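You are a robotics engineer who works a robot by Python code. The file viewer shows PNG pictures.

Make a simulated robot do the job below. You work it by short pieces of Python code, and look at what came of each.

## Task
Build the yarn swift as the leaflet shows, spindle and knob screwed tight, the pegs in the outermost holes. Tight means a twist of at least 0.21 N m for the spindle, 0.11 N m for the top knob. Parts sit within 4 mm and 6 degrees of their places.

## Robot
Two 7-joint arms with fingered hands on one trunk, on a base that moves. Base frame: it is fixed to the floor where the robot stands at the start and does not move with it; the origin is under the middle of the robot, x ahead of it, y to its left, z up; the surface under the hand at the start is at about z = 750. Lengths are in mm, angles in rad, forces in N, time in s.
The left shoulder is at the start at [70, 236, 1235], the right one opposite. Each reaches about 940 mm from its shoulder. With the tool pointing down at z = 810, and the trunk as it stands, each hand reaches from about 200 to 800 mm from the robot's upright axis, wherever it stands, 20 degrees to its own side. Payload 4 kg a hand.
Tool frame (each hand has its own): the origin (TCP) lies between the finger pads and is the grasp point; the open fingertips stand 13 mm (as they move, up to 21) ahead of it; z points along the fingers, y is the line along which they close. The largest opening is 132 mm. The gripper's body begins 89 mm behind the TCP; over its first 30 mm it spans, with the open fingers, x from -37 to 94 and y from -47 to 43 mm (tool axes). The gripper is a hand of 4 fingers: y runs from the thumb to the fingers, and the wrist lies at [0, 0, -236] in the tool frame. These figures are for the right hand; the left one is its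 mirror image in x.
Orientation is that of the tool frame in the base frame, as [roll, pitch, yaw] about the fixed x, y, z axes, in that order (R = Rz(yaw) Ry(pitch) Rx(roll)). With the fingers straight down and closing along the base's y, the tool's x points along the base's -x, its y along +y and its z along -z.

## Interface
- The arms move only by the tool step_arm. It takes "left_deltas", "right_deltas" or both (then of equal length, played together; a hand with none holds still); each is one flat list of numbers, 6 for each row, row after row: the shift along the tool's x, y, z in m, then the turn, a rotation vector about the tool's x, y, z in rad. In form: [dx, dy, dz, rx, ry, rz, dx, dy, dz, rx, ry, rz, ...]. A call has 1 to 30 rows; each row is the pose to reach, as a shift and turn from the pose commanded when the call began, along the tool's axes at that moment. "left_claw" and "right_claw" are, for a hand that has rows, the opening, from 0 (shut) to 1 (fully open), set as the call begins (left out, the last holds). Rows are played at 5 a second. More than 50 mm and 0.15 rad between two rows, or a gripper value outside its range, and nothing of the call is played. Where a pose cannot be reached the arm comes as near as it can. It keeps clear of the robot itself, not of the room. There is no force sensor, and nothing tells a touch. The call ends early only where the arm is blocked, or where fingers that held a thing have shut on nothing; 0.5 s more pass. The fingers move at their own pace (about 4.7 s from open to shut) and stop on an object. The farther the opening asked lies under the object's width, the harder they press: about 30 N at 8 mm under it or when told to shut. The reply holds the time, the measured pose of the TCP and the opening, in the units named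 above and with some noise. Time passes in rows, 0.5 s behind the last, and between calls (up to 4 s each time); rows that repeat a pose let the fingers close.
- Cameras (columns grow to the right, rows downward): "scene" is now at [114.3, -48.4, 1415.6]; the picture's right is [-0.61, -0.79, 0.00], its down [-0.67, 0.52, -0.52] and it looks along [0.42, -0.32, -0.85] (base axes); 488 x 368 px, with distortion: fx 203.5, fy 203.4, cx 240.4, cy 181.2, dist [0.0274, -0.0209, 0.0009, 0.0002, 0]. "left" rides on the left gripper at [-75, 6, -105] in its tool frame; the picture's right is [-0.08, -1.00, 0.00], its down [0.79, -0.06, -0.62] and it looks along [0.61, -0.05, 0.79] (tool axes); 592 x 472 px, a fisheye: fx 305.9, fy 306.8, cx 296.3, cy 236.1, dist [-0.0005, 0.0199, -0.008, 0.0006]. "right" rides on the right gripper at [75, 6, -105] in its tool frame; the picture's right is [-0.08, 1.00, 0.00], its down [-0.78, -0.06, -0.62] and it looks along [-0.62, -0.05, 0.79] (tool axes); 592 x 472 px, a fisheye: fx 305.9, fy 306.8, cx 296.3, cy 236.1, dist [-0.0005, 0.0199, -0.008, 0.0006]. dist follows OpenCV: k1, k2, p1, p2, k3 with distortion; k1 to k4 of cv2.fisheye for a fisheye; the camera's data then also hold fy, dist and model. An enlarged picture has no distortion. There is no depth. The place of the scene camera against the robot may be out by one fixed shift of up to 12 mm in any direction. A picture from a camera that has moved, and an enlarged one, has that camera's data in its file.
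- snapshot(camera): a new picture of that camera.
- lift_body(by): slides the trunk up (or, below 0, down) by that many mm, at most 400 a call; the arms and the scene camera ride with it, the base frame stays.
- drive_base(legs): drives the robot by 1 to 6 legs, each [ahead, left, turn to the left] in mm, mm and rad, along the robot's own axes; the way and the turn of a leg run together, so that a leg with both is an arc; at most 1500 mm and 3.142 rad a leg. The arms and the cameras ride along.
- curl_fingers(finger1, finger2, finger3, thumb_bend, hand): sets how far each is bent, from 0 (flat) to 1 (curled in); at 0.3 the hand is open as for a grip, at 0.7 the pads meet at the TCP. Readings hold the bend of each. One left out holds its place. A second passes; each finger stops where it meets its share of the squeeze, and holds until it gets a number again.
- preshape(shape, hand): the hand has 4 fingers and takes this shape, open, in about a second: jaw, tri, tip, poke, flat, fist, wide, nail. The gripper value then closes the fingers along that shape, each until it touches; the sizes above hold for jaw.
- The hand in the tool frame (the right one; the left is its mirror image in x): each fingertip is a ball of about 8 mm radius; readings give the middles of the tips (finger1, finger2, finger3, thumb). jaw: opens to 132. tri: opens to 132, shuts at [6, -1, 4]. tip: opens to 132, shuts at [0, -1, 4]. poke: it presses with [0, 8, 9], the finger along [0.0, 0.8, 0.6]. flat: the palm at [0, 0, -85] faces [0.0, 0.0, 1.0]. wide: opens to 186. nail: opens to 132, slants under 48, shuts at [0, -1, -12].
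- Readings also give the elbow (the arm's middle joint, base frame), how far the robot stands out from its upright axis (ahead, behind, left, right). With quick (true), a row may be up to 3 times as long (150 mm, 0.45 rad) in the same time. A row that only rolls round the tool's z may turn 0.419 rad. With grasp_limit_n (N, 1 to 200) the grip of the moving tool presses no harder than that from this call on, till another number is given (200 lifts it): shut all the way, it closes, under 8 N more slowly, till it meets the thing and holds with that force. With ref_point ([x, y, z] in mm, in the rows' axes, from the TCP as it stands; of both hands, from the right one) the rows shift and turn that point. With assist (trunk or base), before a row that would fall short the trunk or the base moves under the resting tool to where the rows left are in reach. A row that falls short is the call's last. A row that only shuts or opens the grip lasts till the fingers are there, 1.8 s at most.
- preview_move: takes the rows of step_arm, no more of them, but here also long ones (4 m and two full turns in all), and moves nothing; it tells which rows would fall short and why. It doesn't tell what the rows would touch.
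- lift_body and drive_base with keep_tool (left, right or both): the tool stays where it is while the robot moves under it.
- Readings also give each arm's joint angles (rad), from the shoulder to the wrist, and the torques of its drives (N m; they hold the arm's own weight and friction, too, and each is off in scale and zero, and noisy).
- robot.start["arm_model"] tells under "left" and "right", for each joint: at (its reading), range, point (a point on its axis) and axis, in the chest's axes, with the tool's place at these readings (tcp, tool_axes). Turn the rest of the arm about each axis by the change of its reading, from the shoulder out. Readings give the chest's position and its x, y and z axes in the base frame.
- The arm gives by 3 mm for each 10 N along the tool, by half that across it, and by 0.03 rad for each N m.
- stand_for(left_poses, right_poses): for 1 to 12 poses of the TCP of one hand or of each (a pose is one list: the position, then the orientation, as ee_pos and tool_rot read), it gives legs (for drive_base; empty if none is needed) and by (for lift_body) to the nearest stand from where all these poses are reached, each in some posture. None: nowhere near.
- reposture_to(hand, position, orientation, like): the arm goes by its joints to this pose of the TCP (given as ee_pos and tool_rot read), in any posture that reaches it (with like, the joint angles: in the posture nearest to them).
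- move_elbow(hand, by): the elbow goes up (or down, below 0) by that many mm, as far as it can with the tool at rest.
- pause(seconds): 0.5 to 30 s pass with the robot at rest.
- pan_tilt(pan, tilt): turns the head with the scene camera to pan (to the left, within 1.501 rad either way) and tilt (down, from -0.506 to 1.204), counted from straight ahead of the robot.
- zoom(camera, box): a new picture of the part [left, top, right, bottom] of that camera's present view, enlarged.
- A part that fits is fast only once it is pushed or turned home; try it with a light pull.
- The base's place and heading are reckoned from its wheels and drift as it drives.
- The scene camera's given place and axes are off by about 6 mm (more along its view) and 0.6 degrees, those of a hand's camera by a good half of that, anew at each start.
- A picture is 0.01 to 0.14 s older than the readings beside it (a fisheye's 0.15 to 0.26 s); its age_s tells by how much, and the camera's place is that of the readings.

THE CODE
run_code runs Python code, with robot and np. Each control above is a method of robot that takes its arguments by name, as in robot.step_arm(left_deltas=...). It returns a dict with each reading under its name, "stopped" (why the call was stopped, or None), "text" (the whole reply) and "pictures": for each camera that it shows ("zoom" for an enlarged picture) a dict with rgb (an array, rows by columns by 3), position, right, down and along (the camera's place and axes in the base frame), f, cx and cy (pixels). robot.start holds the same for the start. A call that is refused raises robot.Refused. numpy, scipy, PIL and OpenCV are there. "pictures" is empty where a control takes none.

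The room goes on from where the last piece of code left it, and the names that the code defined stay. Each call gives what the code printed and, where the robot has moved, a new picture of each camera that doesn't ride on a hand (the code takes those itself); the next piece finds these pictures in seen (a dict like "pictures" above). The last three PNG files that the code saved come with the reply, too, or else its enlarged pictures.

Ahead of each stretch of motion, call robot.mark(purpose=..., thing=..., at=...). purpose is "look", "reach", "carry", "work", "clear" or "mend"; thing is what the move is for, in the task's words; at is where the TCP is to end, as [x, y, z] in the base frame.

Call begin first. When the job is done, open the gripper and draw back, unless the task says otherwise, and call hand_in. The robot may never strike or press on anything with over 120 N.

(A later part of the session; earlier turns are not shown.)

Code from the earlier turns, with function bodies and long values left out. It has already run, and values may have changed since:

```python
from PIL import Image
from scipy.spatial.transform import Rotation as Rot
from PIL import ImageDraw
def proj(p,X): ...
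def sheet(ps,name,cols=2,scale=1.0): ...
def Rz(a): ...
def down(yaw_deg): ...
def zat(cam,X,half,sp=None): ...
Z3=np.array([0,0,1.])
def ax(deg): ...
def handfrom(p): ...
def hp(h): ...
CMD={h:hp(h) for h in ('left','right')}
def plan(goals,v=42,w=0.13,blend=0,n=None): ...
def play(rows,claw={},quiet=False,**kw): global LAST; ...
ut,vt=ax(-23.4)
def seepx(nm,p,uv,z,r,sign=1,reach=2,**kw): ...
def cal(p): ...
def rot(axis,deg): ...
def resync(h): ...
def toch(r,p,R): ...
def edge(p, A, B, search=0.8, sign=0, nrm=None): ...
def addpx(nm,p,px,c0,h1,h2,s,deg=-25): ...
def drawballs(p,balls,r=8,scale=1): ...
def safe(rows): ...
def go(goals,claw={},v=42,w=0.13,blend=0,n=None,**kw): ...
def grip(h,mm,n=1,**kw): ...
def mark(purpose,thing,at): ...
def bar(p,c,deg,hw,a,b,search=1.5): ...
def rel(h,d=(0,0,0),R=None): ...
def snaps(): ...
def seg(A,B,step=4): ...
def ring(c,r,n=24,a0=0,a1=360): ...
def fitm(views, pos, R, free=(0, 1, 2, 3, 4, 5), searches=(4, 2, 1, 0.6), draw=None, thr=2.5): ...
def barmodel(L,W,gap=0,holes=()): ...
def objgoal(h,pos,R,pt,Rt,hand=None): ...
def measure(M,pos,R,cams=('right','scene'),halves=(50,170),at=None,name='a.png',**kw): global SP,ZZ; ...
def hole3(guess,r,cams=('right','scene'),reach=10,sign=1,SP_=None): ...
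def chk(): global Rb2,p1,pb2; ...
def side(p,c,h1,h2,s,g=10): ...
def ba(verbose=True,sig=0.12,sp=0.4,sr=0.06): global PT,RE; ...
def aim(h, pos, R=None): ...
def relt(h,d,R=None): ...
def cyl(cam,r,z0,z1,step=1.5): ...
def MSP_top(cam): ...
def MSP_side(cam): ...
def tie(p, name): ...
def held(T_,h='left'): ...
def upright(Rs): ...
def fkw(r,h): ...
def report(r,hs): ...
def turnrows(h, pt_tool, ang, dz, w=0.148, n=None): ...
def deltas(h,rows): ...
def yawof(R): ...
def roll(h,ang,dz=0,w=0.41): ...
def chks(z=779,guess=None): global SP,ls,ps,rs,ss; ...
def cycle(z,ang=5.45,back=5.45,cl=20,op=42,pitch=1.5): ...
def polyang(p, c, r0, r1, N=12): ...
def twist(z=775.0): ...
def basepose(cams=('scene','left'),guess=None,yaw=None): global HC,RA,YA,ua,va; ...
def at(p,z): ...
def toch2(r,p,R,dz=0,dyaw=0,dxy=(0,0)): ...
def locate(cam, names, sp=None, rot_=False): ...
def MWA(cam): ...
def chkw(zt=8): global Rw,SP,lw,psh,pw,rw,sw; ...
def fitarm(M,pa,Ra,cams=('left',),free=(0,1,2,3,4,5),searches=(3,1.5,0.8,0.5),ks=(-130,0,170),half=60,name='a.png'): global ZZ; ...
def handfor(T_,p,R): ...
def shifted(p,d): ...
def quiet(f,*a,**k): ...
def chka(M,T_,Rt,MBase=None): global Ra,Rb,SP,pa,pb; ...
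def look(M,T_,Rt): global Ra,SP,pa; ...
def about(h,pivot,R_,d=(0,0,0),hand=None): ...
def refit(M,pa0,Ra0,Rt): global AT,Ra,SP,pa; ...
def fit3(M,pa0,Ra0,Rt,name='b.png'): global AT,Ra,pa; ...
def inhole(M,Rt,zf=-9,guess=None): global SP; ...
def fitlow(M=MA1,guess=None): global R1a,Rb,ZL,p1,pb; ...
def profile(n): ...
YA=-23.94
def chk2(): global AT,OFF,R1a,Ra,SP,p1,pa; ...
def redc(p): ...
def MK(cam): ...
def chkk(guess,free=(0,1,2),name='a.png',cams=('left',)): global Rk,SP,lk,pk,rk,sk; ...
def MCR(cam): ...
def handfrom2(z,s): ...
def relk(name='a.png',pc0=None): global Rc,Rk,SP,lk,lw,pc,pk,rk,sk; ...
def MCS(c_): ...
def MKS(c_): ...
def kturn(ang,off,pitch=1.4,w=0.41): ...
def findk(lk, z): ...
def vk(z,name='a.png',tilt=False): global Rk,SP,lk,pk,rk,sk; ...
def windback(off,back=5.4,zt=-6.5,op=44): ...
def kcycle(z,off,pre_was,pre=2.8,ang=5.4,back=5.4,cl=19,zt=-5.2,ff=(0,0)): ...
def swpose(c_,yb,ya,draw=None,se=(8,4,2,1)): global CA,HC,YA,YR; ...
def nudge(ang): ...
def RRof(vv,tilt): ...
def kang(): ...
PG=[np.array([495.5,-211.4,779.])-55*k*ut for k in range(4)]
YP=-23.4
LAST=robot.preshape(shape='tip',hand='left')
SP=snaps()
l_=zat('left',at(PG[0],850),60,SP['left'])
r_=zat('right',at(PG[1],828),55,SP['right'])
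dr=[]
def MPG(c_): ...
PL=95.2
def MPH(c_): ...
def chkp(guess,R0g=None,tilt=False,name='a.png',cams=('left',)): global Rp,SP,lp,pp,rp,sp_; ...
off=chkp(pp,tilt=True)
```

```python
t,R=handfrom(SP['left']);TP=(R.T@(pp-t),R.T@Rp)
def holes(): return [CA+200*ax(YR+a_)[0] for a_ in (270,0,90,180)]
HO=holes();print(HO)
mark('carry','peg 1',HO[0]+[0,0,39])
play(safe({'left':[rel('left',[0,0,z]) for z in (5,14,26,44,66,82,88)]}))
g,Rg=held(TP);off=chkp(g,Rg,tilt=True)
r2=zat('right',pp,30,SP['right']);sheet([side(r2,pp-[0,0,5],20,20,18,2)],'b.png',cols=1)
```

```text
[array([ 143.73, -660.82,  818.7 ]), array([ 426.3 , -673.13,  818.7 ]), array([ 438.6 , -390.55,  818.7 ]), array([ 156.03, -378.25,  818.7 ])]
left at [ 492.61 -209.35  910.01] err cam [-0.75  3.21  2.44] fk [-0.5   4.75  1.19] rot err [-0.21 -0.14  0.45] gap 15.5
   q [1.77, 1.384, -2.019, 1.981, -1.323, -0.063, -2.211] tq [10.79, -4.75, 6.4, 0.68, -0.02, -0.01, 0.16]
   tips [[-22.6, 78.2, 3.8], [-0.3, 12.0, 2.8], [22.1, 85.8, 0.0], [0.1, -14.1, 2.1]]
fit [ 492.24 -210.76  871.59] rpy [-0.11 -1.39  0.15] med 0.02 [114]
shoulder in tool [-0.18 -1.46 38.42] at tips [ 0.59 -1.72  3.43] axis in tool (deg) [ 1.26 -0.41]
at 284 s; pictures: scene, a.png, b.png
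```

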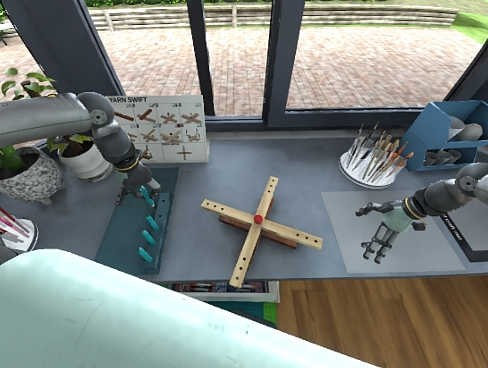

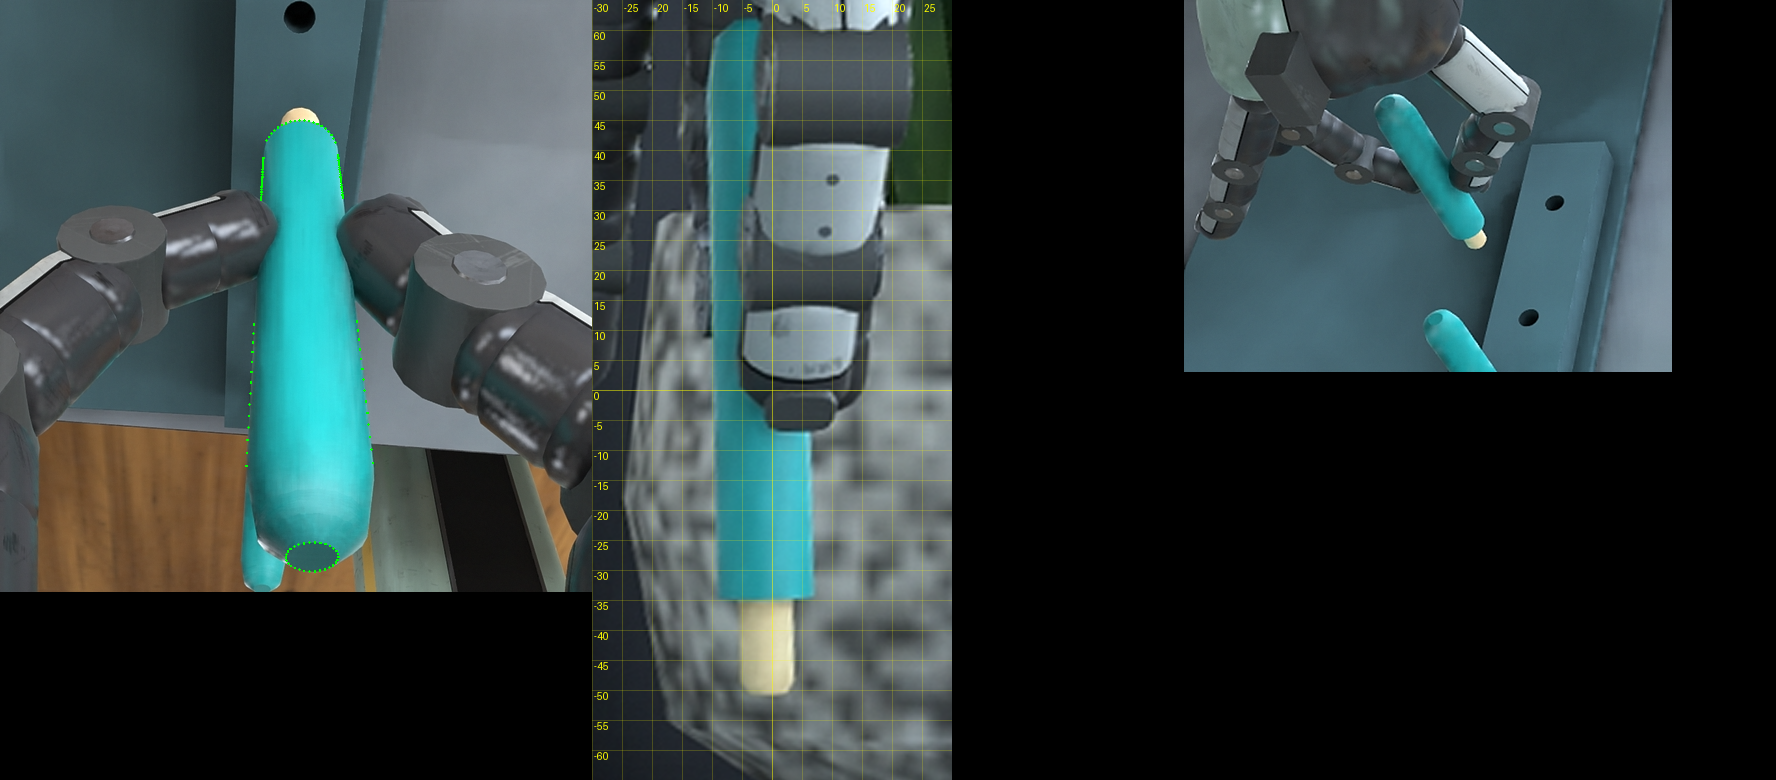

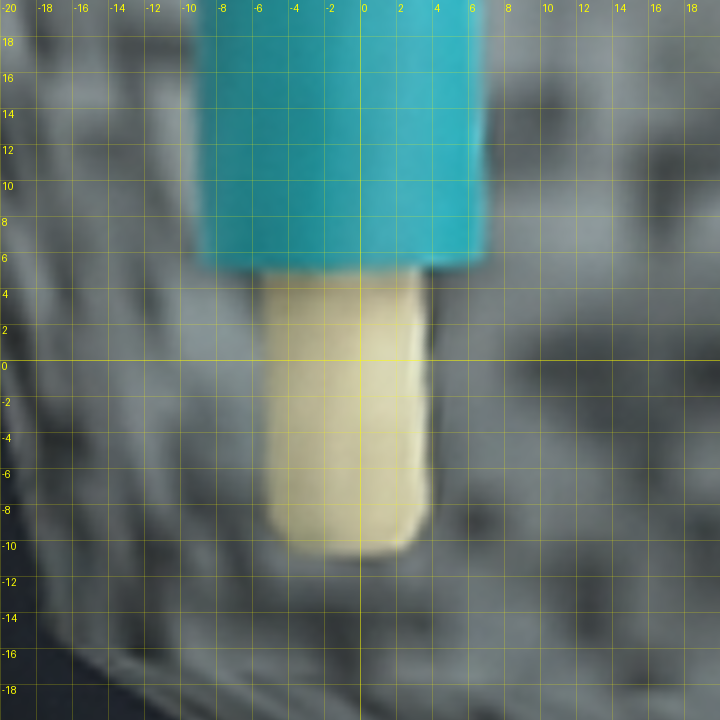

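```python
t,R=handfrom(SP['left']);TP=(R.T@(pp-t),R.T@Rp)
def Rup(yaw):
    R=down(yaw);a=R@TP[1][:,2];w=np.cross(a,Z3);return Rot.from_rotvec(w).as_matrix()@R
def overhole(H,gap,yaw):
    R=Rup(yaw);return H+[0,0,16+gap]-R@TP[0],R
def MEND(c_):
    a=np.degrees(np.arctan2(c_[1],c_[0]))
    return np.vstack([ring((0,0,0),4.8,16,a-80,a+80),ring((-30,0,0),4.8,24),ring((-60,0,0),4.8,24),seg((-60,17,0),(18,17,0),3),seg((-60,-17,0),(18,-17,0),3),seg((20,-16,0),(20,16,0),2)])
def MPT(c_):
    a=np.degrees(np.arctan2(c_[1],c_[0]))
    return np.vstack([cyl(c_,7.95,1,18,1),cyl(c_,4.45,-13,-3,1),ring((0,0,0),7.95,16,a-70,a+70)])
def chkh(k,name='a.png',se=(5,3,1.5)):
    global SP,pp,Rp,ph,Rh_,TP,lp,rp
    SP=snaps();t,R=handfrom(SP['left']);g_=t+R@TP[0];dr=[];H=HO[k];Ra=Rz(np.arctan2(*(H-CA)[1::-1]))
    lp=zat('left',g_+[0,0,30],62,SP['left']);rp=zat('right',H+[0,0,14],42,SP['right'])
    pp,Rp=quiet(fitm,[(lp,MPH)],g_,R@TP[1],free=(0,1,2,3,4),searches=(3,2,1),thr=1.0)
    pp,Rp=fitm([(lp,MPH)],pp,Rp,free=(0,1,2,3,4),searches=(1,0.5),thr=1.0)
    ph,Rh_=quiet(fitm,[(lp,MEND)],H,Ra,free=(0,1),searches=se,thr=1.5)
    ph,Rh_=fitm([(lp,MEND)],ph,Ra,free=(0,1,2,5),searches=(2,1,0.6),thr=1.5,draw=dr)
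    TP=(R.T@(pp-t),R.T@Rp);tip=pp-16*Rp[:,2];d=tip-ph
    print('shoulder in tool',TP[0],'axis in tool',np.degrees(TP[1][:2,2]),'world tilt',np.degrees(Rp[:2,2]))
    w=H-cal(rp)['position'];w[2]=0;w/=np.linalg.norm(w);e1=np.cross(w,Z3)
    print('LEFT tip-hole',d,' across right view %.2f along %.2f'%(d@e1,d@w))
    im=dr[0];dd=ImageDraw.Draw(im);q=cal(lp)
    for x,y in proj(q,MPH(Rp.T@(q['position']-pp))[:,:3]@Rp.T+pp): dd.point([x,y],fill=(255,0,255))
    sheet([im,side(rp,ph+[0,0,14],20,24,13,2),zat('scene',H+[0,0,20],70,SP['scene'])],name,cols=3);return d,e1,w
p1,R1=overhole(HO[0],9,YP);p1=p1-[1.5,0,-1];p0=CMD['left'][0]
go({'left':[(at(p0+0.72*(p1-p0),909),R1),(p1,R1)]},v=44,blend=30)
d,e1,w=chkh(0)
```

```text
left at [ 147.75 -661.61  883.35] err cam [ 4.23 -2.12  0.24] fk [ 5.64 -0.85  0.11] rot err [-0.15 -0.24  0.25] gap 15.5
   q [1.59, -0.173, -1.894, 1.349, -1.236, 0.106, -1.255] tq [20.82, -0.59, 6.64, -0.21, 0.12, -0.06, 0.18]
   tips [[-22.5, 76.7, 3.7], [-0.3, 12.0, 2.8], [24.0, 87.3, -0.3], [0.1, -14.1, 2.1]]
fit [ 146.47 -663.18  844.66] rpy [-0.59 -0.36  0.29] med 0.02 [112]
fit [ 143.81 -663.45  819.75] rpy [   0.      0.   -137.51] med 0.03 [123]
shoulder in tool [-0.1  -1.64 38.7 ] axis in tool [ 1.54 -0.07] world tilt [-0.36  0.59]
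LEFT tip-hole [2.76 0.1  8.91]  across right view 2.47 along 1.24
at 287 s; pictures: scene, a.png
```

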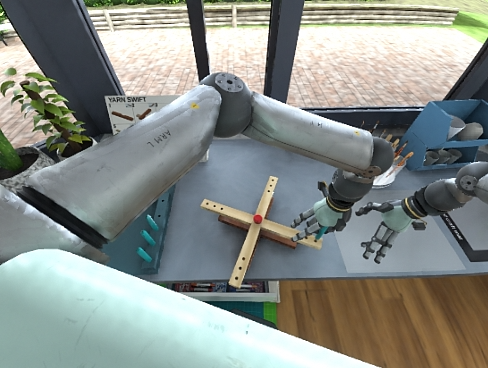

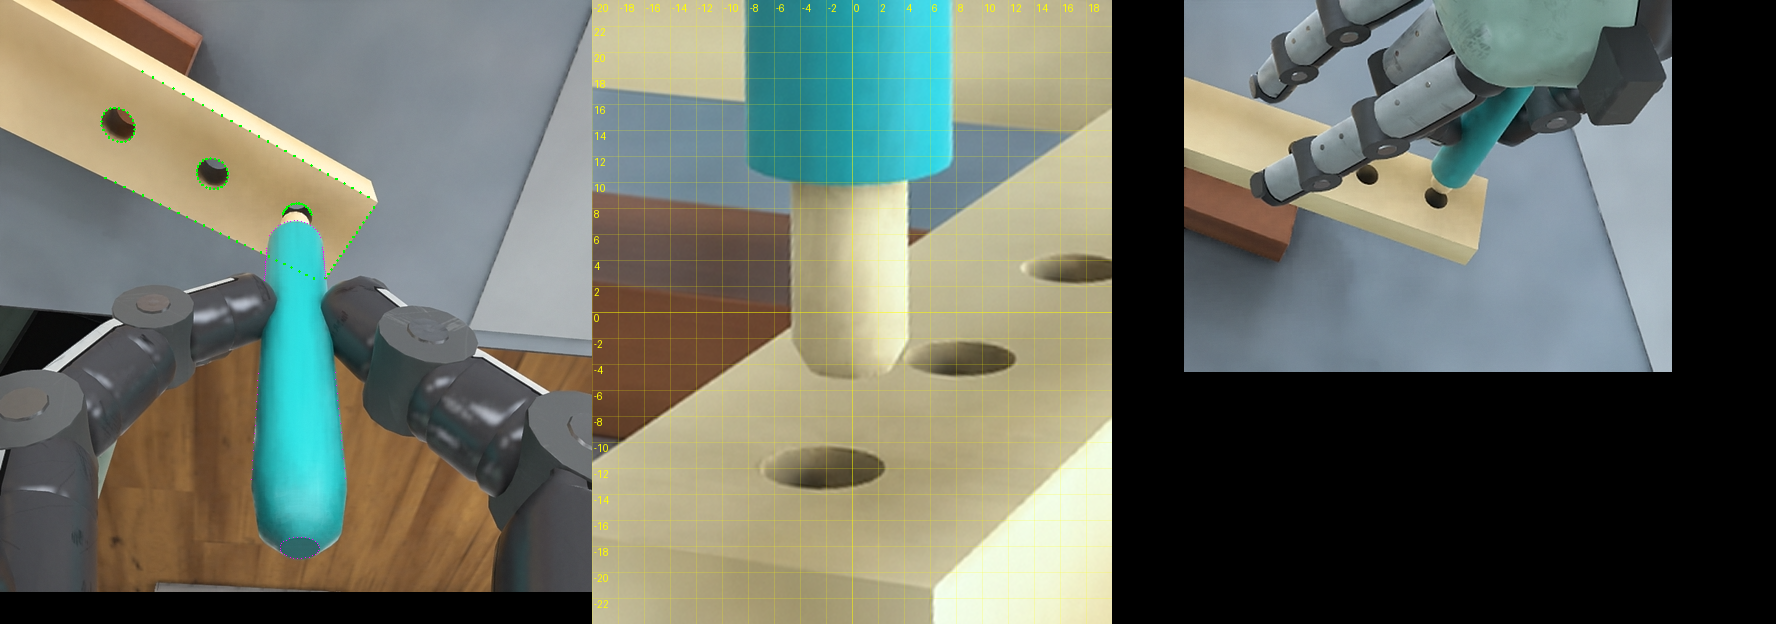

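```python
dl=-2.2*e1-1.24*w
play(safe({'left':[rel('left',dl*a_-[0,0,z]) for a_,z in ((0.7,2.5),(1,5),(1,6.3))]}))
HO[0]=ph.copy();d,e1,w=chkh(0)
```

```text
left at [ 144.48 -662.03  876.52] err cam [ 3.47 -2.33 -0.29] fk [ 5.62 -0.82  0.65] rot err [-0.15 -0.18  0.2 ] gap 15.4
   q [1.58, -0.18, -1.901, 1.344, -1.229, 0.096, -1.253] tq [20.74, 0.95, 5.55, -0.5, 0.03, -0.07, 0.08]
   tips [[-22.5, 76.7, 3.7], [-0.3, 12.0, 2.8], [24.0, 87.3, -0.3], [0.1, -14.1, 2.1]]
fit [ 143.21 -663.6   837.88] rpy [-0.43 -0.3   0.24] med 0.02 [113]
fit [ 143.95 -662.28  819.04] rpy [   0.      0.   -137.54] med 0.03 [119]
shoulder in tool [-0.14 -1.61 38.65] axis in tool [ 1.47 -0.2 ] world tilt [-0.3   0.43]
LEFT tip-hole [-0.66 -1.44  2.84]  across right view 0.01 along -1.58
at 288 s; pictures: scene, a.png
```

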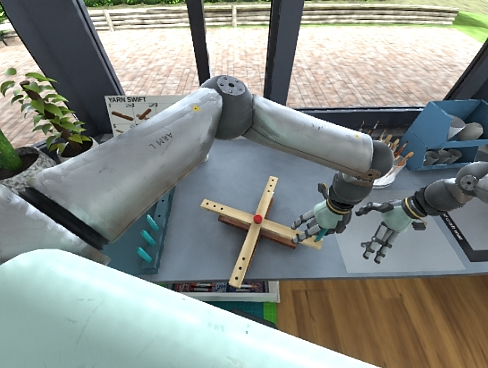

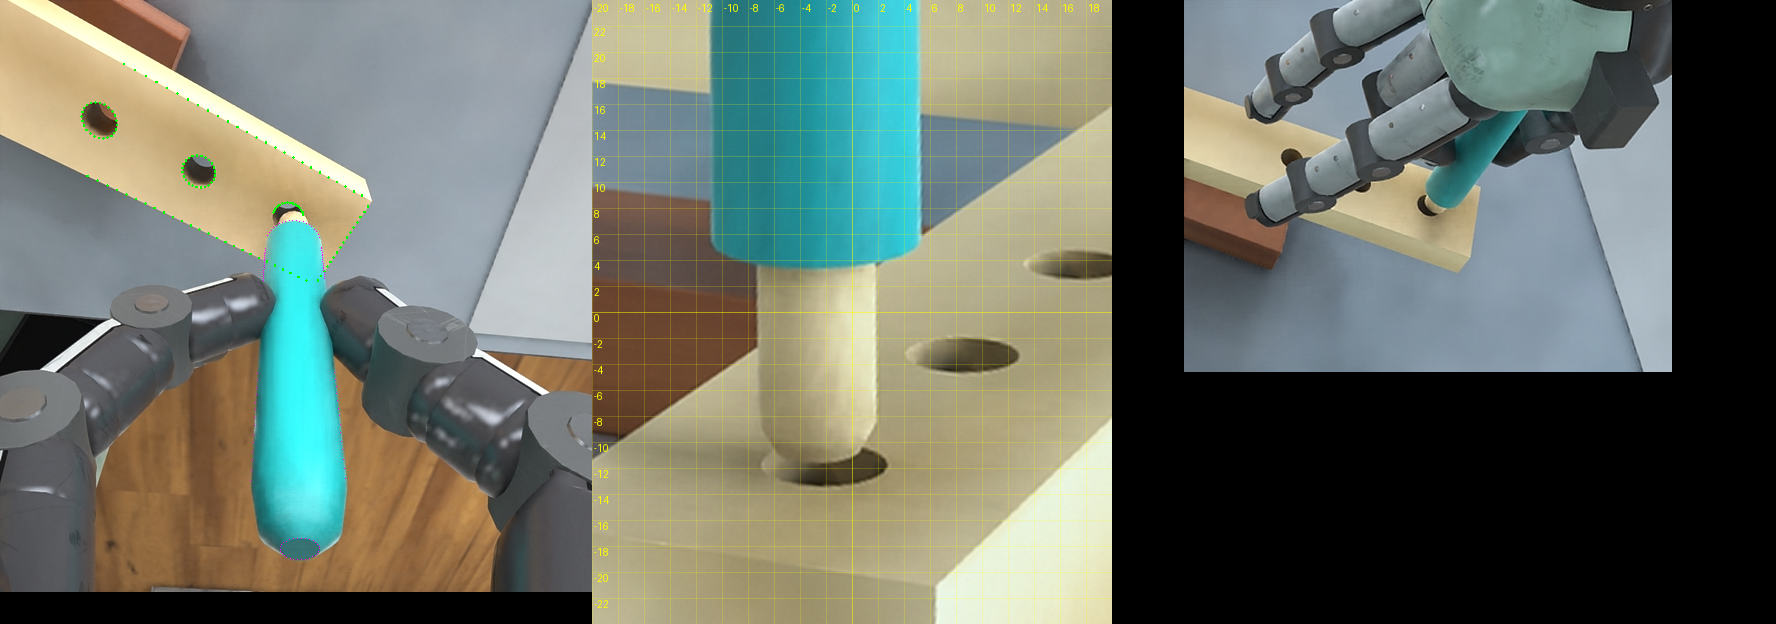

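```python
dl=0.45*e1+1.5*w
play(safe({'left':[rel('left',dl*a_-[0,0,z]) for a_,z in ((1,0.3),(1,2),(1,4.5),(1,7))]}))
HO[0]=ph.copy();d,e1,w=chkh(0)
```

```text
left at [ 146.13 -659.9   869.89] err cam [ 4.08 -1.37  0.09] fk [ 3.73 -0.25  0.37] rot err [-0.14 -0.28  0.26] gap 15.4
   q [1.567, -0.178, -1.909, 1.344, -1.218, 0.087, -1.255] tq [20.73, 0.14, 6.27, -0.7, -0.01, -0.15, 0.18]
   tips [[-22.5, 76.7, 3.7], [-0.3, 12.0, 2.8], [24.0, 87.3, -0.3], [0.1, -14.1, 2.1]]
fit [ 144.87 -661.47  831.14] rpy [-0.47 -0.47  0.3 ] med 0.02 [114]
fit [ 144.67 -661.65  819.27] rpy [   0.      0.   -137.66] med 0.03 [112]
shoulder in tool [-0.1  -1.65 38.77] axis in tool [ 1.56 -0.19] world tilt [-0.47  0.46]
LEFT tip-hole [ 0.34  0.05 -4.13]  across right view 0.29 along 0.18
at 290 s; pictures: scene, a.png
```

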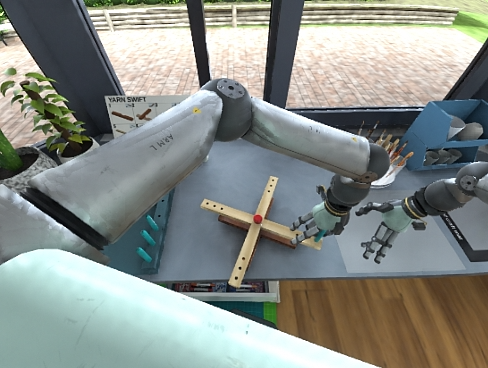

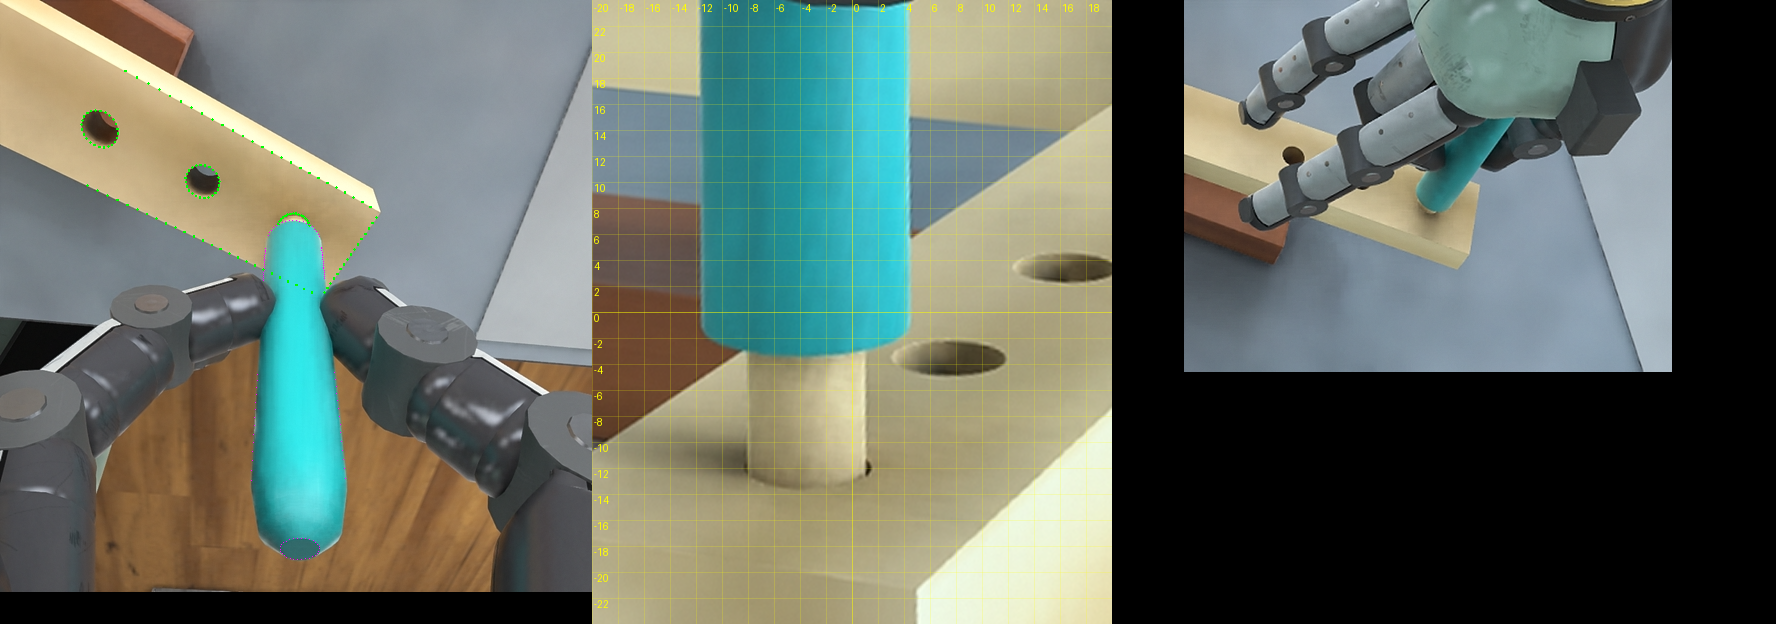

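```python
play(safe({'left':[rel('left',[0,0,-z]) for z in (3,7,10.3,11.8)]}))
HO[0]=ph.copy();d,e1,w=chkh(0)
```

```text
left at [ 145.43 -660.22  858.25] err cam [ 3.38 -1.69  0.25] fk [ 4.08 -0.35  0.44] rot err [-0.19 -0.14  0.12] gap 15.4
   q [1.548, -0.187, -1.927, 1.323, -1.204, 0.079, -1.265] tq [20.66, -0.95, 5.54, -0.42, 0.08, -0.04, 0.14]
   tips [[-22.5, 76.7, 3.7], [-0.3, 12.0, 2.8], [24.0, 87.3, -0.3], [0.1, -14.1, 2.1]]
fit [ 144.49 -661.79  819.72] rpy [-0.41 -0.57  0.16] med 0.02 [114]
fit [ 144.08 -661.17  816.1 ] rpy [   0.      0.   -137.87] med 0.03 [104]
shoulder in tool [-0.47 -1.45 38.55] axis in tool [ 1.74 -0.39] world tilt [-0.57  0.41]
LEFT tip-hole [  0.57  -0.74 -12.38]  across right view 0.83 along -0.43
at 291 s; pictures: scene, a.png
```

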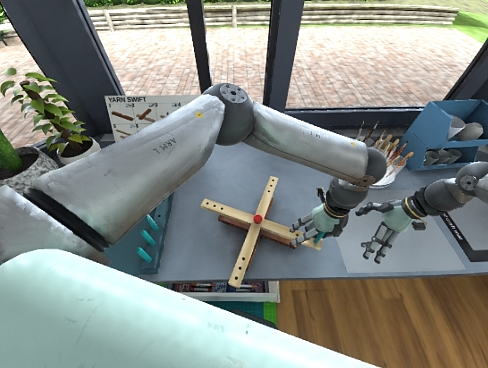

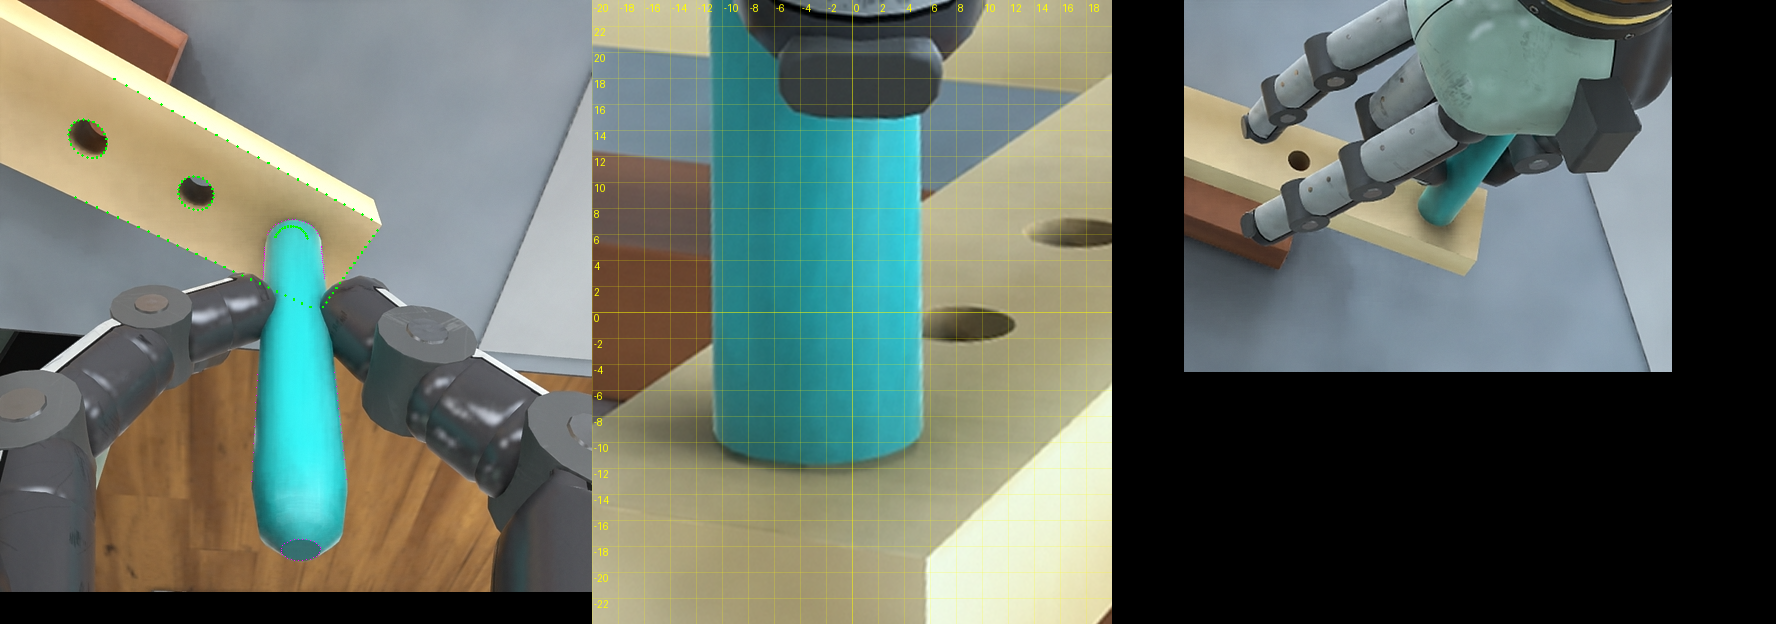

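```python
def seat(k,name='a.png'):
    global SP
    SP=snaps();H=at(HO[k],818.7);rp=zat('right',H+[0,0,8],42,SP['right']);rb=zat('right',at(CA,790),240,SP['right'])
    sheet([side(rp,H+[0,0,8],24,20,15,2),rb,zat('left',H+[0,0,30],62,SP['left'])],name,cols=3)
mark('work','peg 1 (press home)',CMD['left'][0]-[0,0,3])
play(safe({'left':[rel('left',[0,0,-z]) for z in (2,3.2)]}))
seat(0)
```

```text
left at [ 144.88 -660.22  852.6 ] err cam [ 2.82 -1.7  -2.21] fk [ 4.51 -1.08 -0.25] rot err [-0.18 -0.19  0.22] gap 15.4
   q [1.541, -0.188, -1.932, 1.316, -1.197, 0.075, -1.269] tq [20.74, 0.1, 5.86, -0.13, 0.04, 0.0, 0.15]
   tips [[-22.5, 76.7, 3.7], [-0.3, 12.0, 2.8], [24.0, 87.3, -0.3], [0.1, -14.1, 2.1]]
at 291 s; pictures: scene
```

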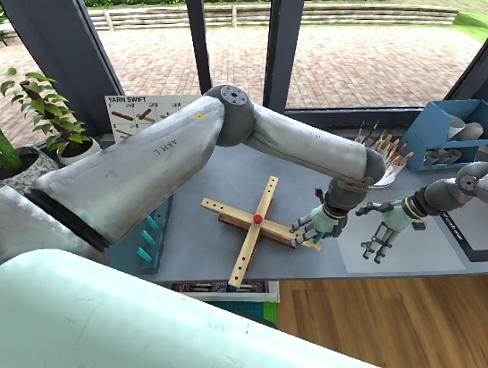

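View /tmp/a.png

```text
The path /tmp/a.png does not exist. Please provide a valid path.
```

```python
import os
print(os.getcwd())
seat(0,'seat0.png')
```

```text
/workdir/runs/start0
at 291 s; pictures: none, as the robot has not moved
```

```python
print([ (f,os.path.getsize(f),os.path.getmtime(f)) for f in os.listdir('.') if not f[0].isdigit()][:20])
print(len(os.listdir('.')))
print(Image.open('seat0.png').size)
```

```text
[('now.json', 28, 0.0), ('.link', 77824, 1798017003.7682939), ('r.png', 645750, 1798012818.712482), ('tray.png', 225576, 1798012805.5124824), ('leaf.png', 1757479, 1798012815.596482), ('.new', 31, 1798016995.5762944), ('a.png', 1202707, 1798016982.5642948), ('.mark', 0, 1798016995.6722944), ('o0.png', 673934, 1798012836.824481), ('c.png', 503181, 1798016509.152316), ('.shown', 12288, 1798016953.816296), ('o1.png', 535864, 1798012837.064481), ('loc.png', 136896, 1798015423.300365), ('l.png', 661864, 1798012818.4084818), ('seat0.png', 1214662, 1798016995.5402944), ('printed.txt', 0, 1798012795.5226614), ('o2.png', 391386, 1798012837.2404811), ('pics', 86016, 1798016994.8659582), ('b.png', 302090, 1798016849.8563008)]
19
(2160, 600)
at 291 s; pictures: none, as the robot has not moved
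```

View /workdir/runs/start0/seat0.png

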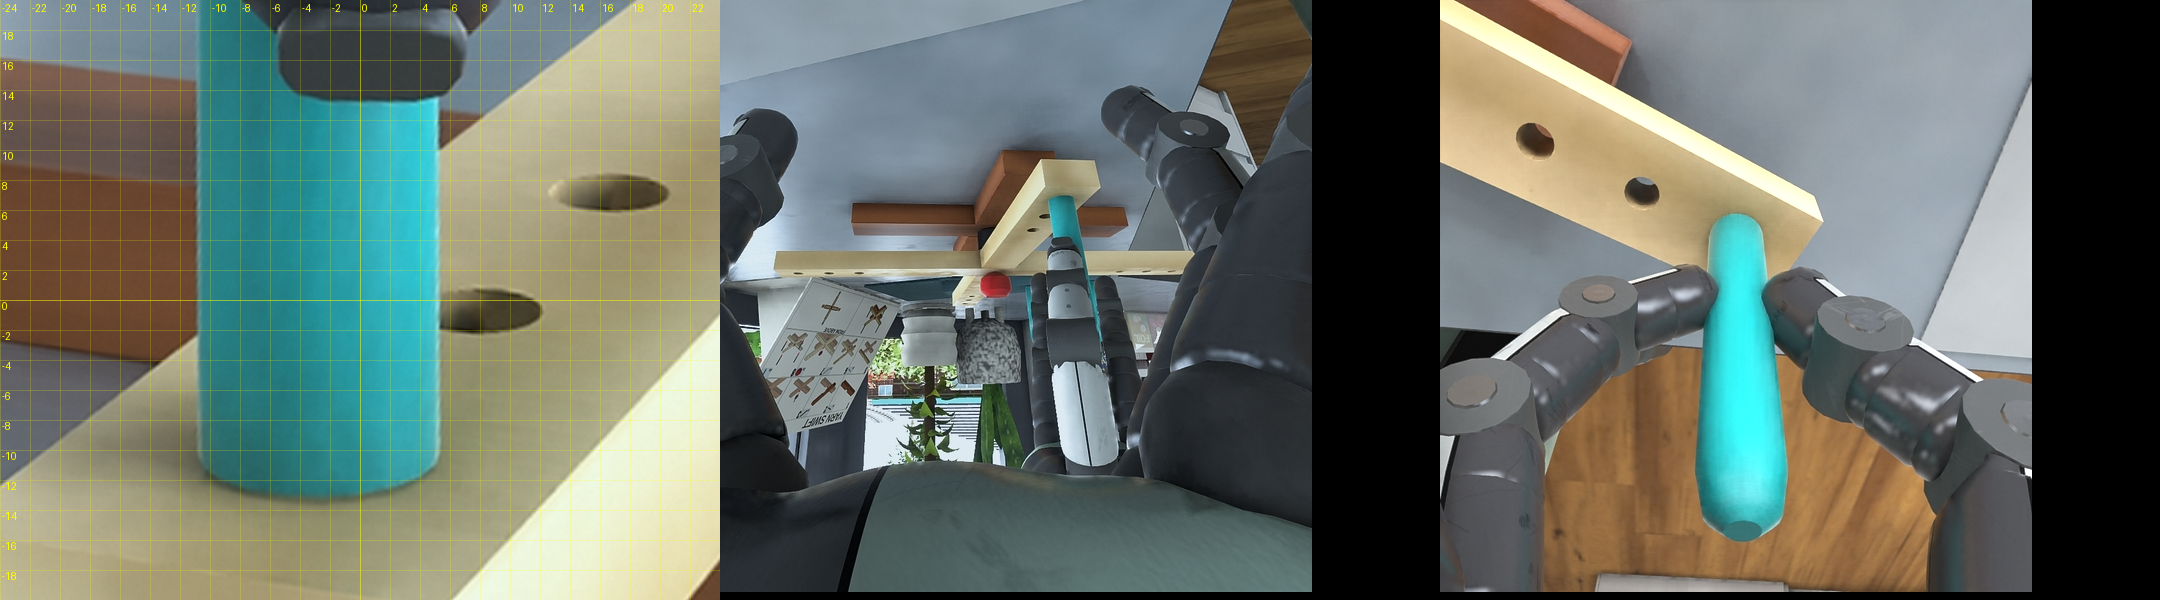

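```python
def seat(k,name='a.png'):
    global SP
    SP=snaps();H=at(HO[k],818.7);rp=zat('right',H+[0,0,8],42,SP['right']);rb=zat('right',at(CA,790),240,SP['right'])
    sheet([side(rp,H+[0,0,8],21,20,15,2),rb,zat('left',H+[0,0,30],62,SP['left'])],name,cols=3)
mark('work','peg 1 (light pull)',CMD['left'][0]+[0,0,7])
play(safe({'left':[rel('left',[0,0,z]) for z in (4,7.5)]}))
seat(0)
```

```text
left at [ 143.47 -661.25  861.2 ] err cam [ 1.42 -2.73 -1.11] fk [ 3.36 -0.13 -0.2 ] rot err [-0.16 -0.2   0.28] gap 15.4
   q [1.553, -0.185, -1.92, 1.33, -1.21, 0.08, -1.26] tq [21.64, 0.11, 6.66, -0.8, 0.14, -0.03, 0.16]
   tips [[-22.5, 76.7, 3.7], [-0.3, 12.0, 2.8], [24.0, 87.3, -0.3], [0.1, -14.1, 2.1]]
at 292 s; pictures: scene, a.png
```

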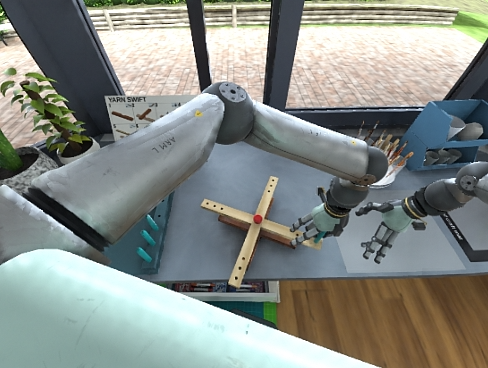

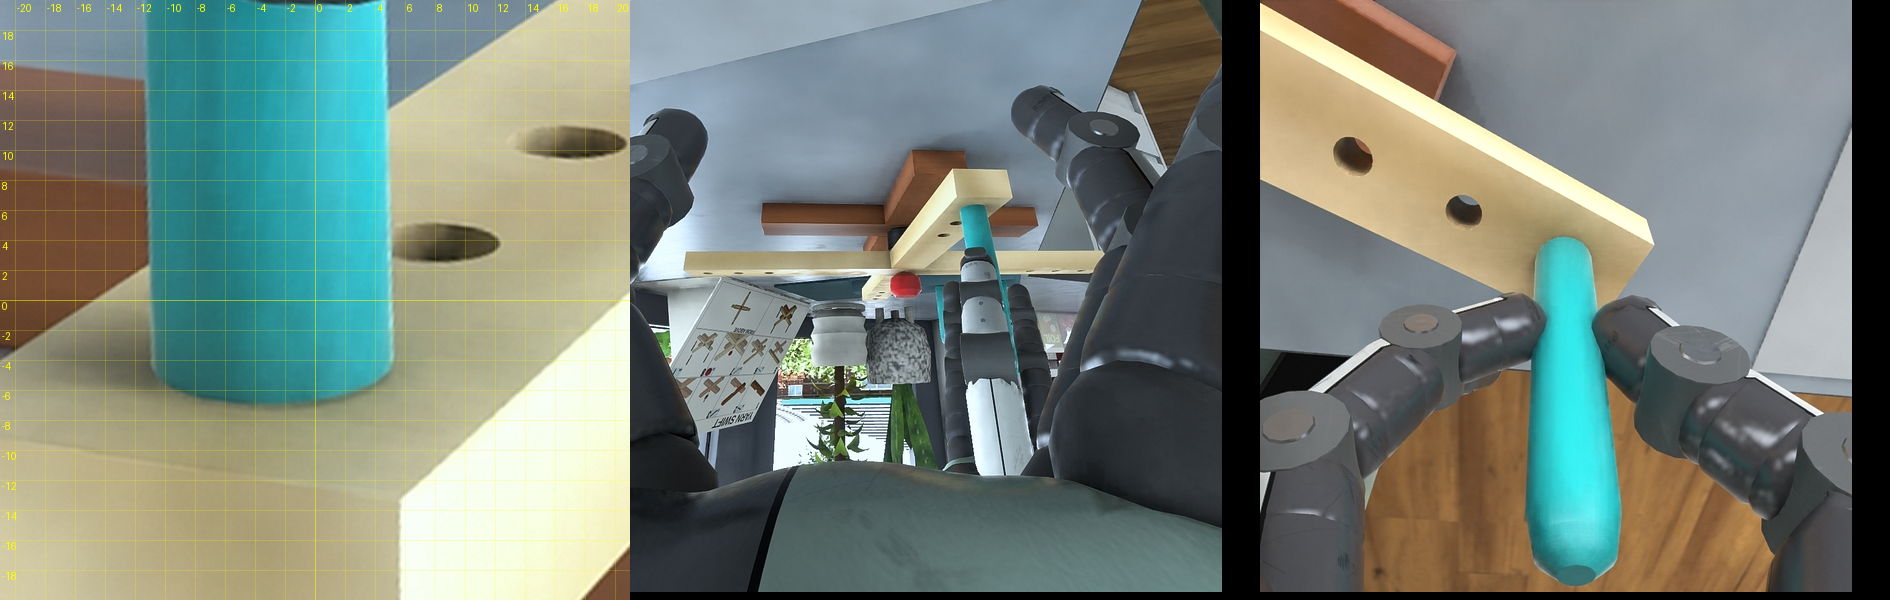

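```python
def chain(h,segs):
    # segs: list of (goals, v, blend); each stretch eases in and out
    keep=CMD[h];rows=[]
    try:
        for g,v_,b_ in segs:
            r=plan({h:g},v=v_,blend=b_)[h];rows+=r;CMD[h]=r[-1]
    finally: CMD[h]=keep
    return {h:rows}
GC0=np.array([493.37,-212.56,819.57])
def release(k):
    p0,R0_=CMD['left'];mark('clear','peg %d'%(k+1),p0+[0,0,85])
    play({'left':[(p0,R0_)]*3},{'left':34},quiet=True)
release(0)
seat(0,'b.png');print(LAST['left_finger_gap'],LAST['left_fingertips'])
assert LAST['left_finger_gap']>30
def topeg(k,off=(0,0,0)):
    p0,R0_=CMD['left'];g=GC0-55*k*ut+np.array(off);up=at(p0,945)
    rows=chain('left',[([(up,R0_)],34,0)])
    play(safe(rows),quiet=True)
    mark('reach','peg %d'%(k+1),g)
    rows=chain('left',[([(at(up+0.45*(g-up),945),down(YP)),(at(g,905),down(YP))],44,25),([(g,down(YP))],30,0)])
    play(safe(rows))
topeg(1)
PG[1]=PG[0]-55*ut
off=chkp(PG[1])
```

```text
34.6 [[-23.1, 101.1, -11.8], [-0.1, 23.4, 4.6], [22.4, 102.5, -11.8], [0.4, -26.5, 2.7]]
left at [ 441.55 -189.41  819.73] err cam [-1.35  1.3   0.16] fk [-0.1   2.55  1.34] rot err [ 0.1  -0.33  0.21] gap 34.6
   q [1.557, 1.389, -2.115, 2.04, -1.063, -0.246, -2.203] tq [10.33, 0.81, 5.25, 2.66, 0.0, 0.05, 0.06]
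   tips [[-23.1, 101.1, -11.8], [-0.6, 25.5, 5.0], [22.4, 102.5, -11.8], [0.4, -26.5, 2.7]]
fit [ 444.37 -190.4   778.83] rpy [0. 0. 0.] med 0.03 [113]
shoulder in tool [-2.79  0.05 40.91] at tips [-2.96  0.19  5.91] axis in tool (deg) [-0.27  0.22]
at 300 s; pictures: scene, b.png, a.png
```

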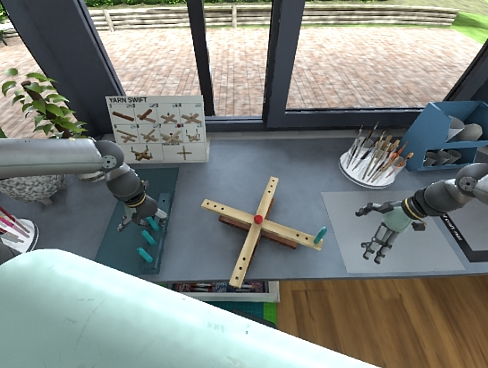

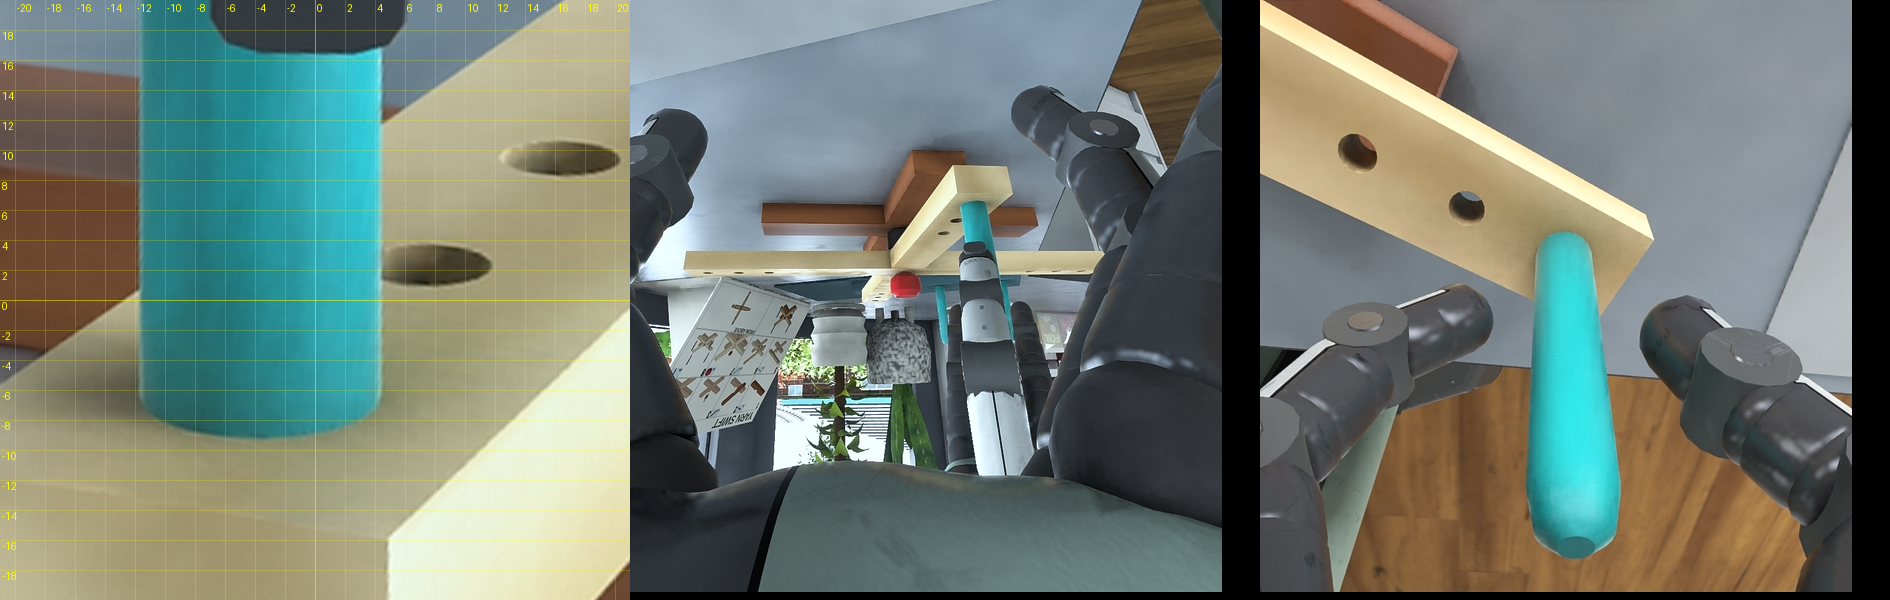

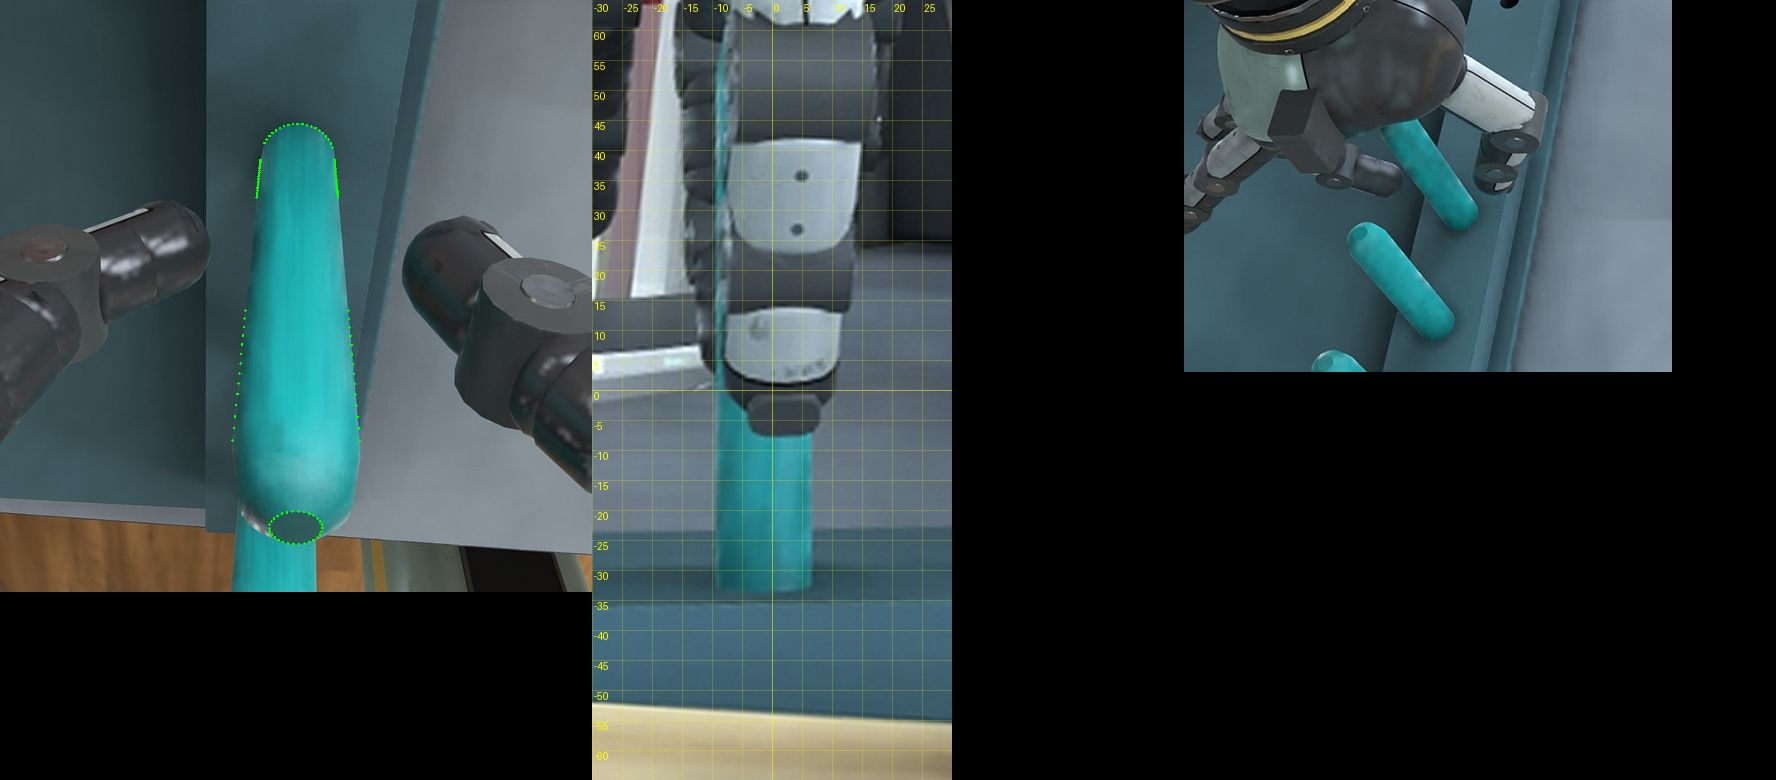

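```python
def pinch(off):
    global TP
    play({'left':[relt('left',[off[0]*0.93,(off[1]+1.0)*0.9,0])]*4},{'left':9})
    o=chkp(pp+[0,0,2],tilt=True);t,R=handfrom(SP['left']);TP=(R.T@(pp-t),R.T@Rp);return o
off=pinch(off);print(CMD['left'][0]-(GC0-55*ut))
swpose(CA,YA,YR);HO=holes()
```

```text
left at [ 446.27 -190.51  821.85] err cam [0.61 0.37 2.28] fk [0.97 3.08 1.6 ] rot err [ 0.07 -0.39  0.17] gap 11.4
   q [1.56, 1.389, -2.114, 2.03, -1.065, -0.239, -2.21] tq [9.95, -0.09, 5.42, 2.67, -0.16, 0.04, 0.18]
   tips [[-23.1, 96.7, -7.0], [0.7, 1.8, -0.2], [23.9, 94.1, -5.4], [-0.1, -10.4, 0.4]]
fit [ 437.22 -188.45  780.83] rpy [0.1  0.92 0.  ] med 0.05 [89]
shoulder in tool [ 9.17 -1.86 41.04] at tips [ 8.42 -1.55  6.05] axis in tool (deg) [-1.23  0.5 ]
[ 2.76 -0.16  0.  ]
base [ 291.43 -524.78  774.5 ] yaw -48.03 arms [ 291.16 -525.63  818.7 ] yaw -47.88
at 302 s; pictures: scene, a.png
```

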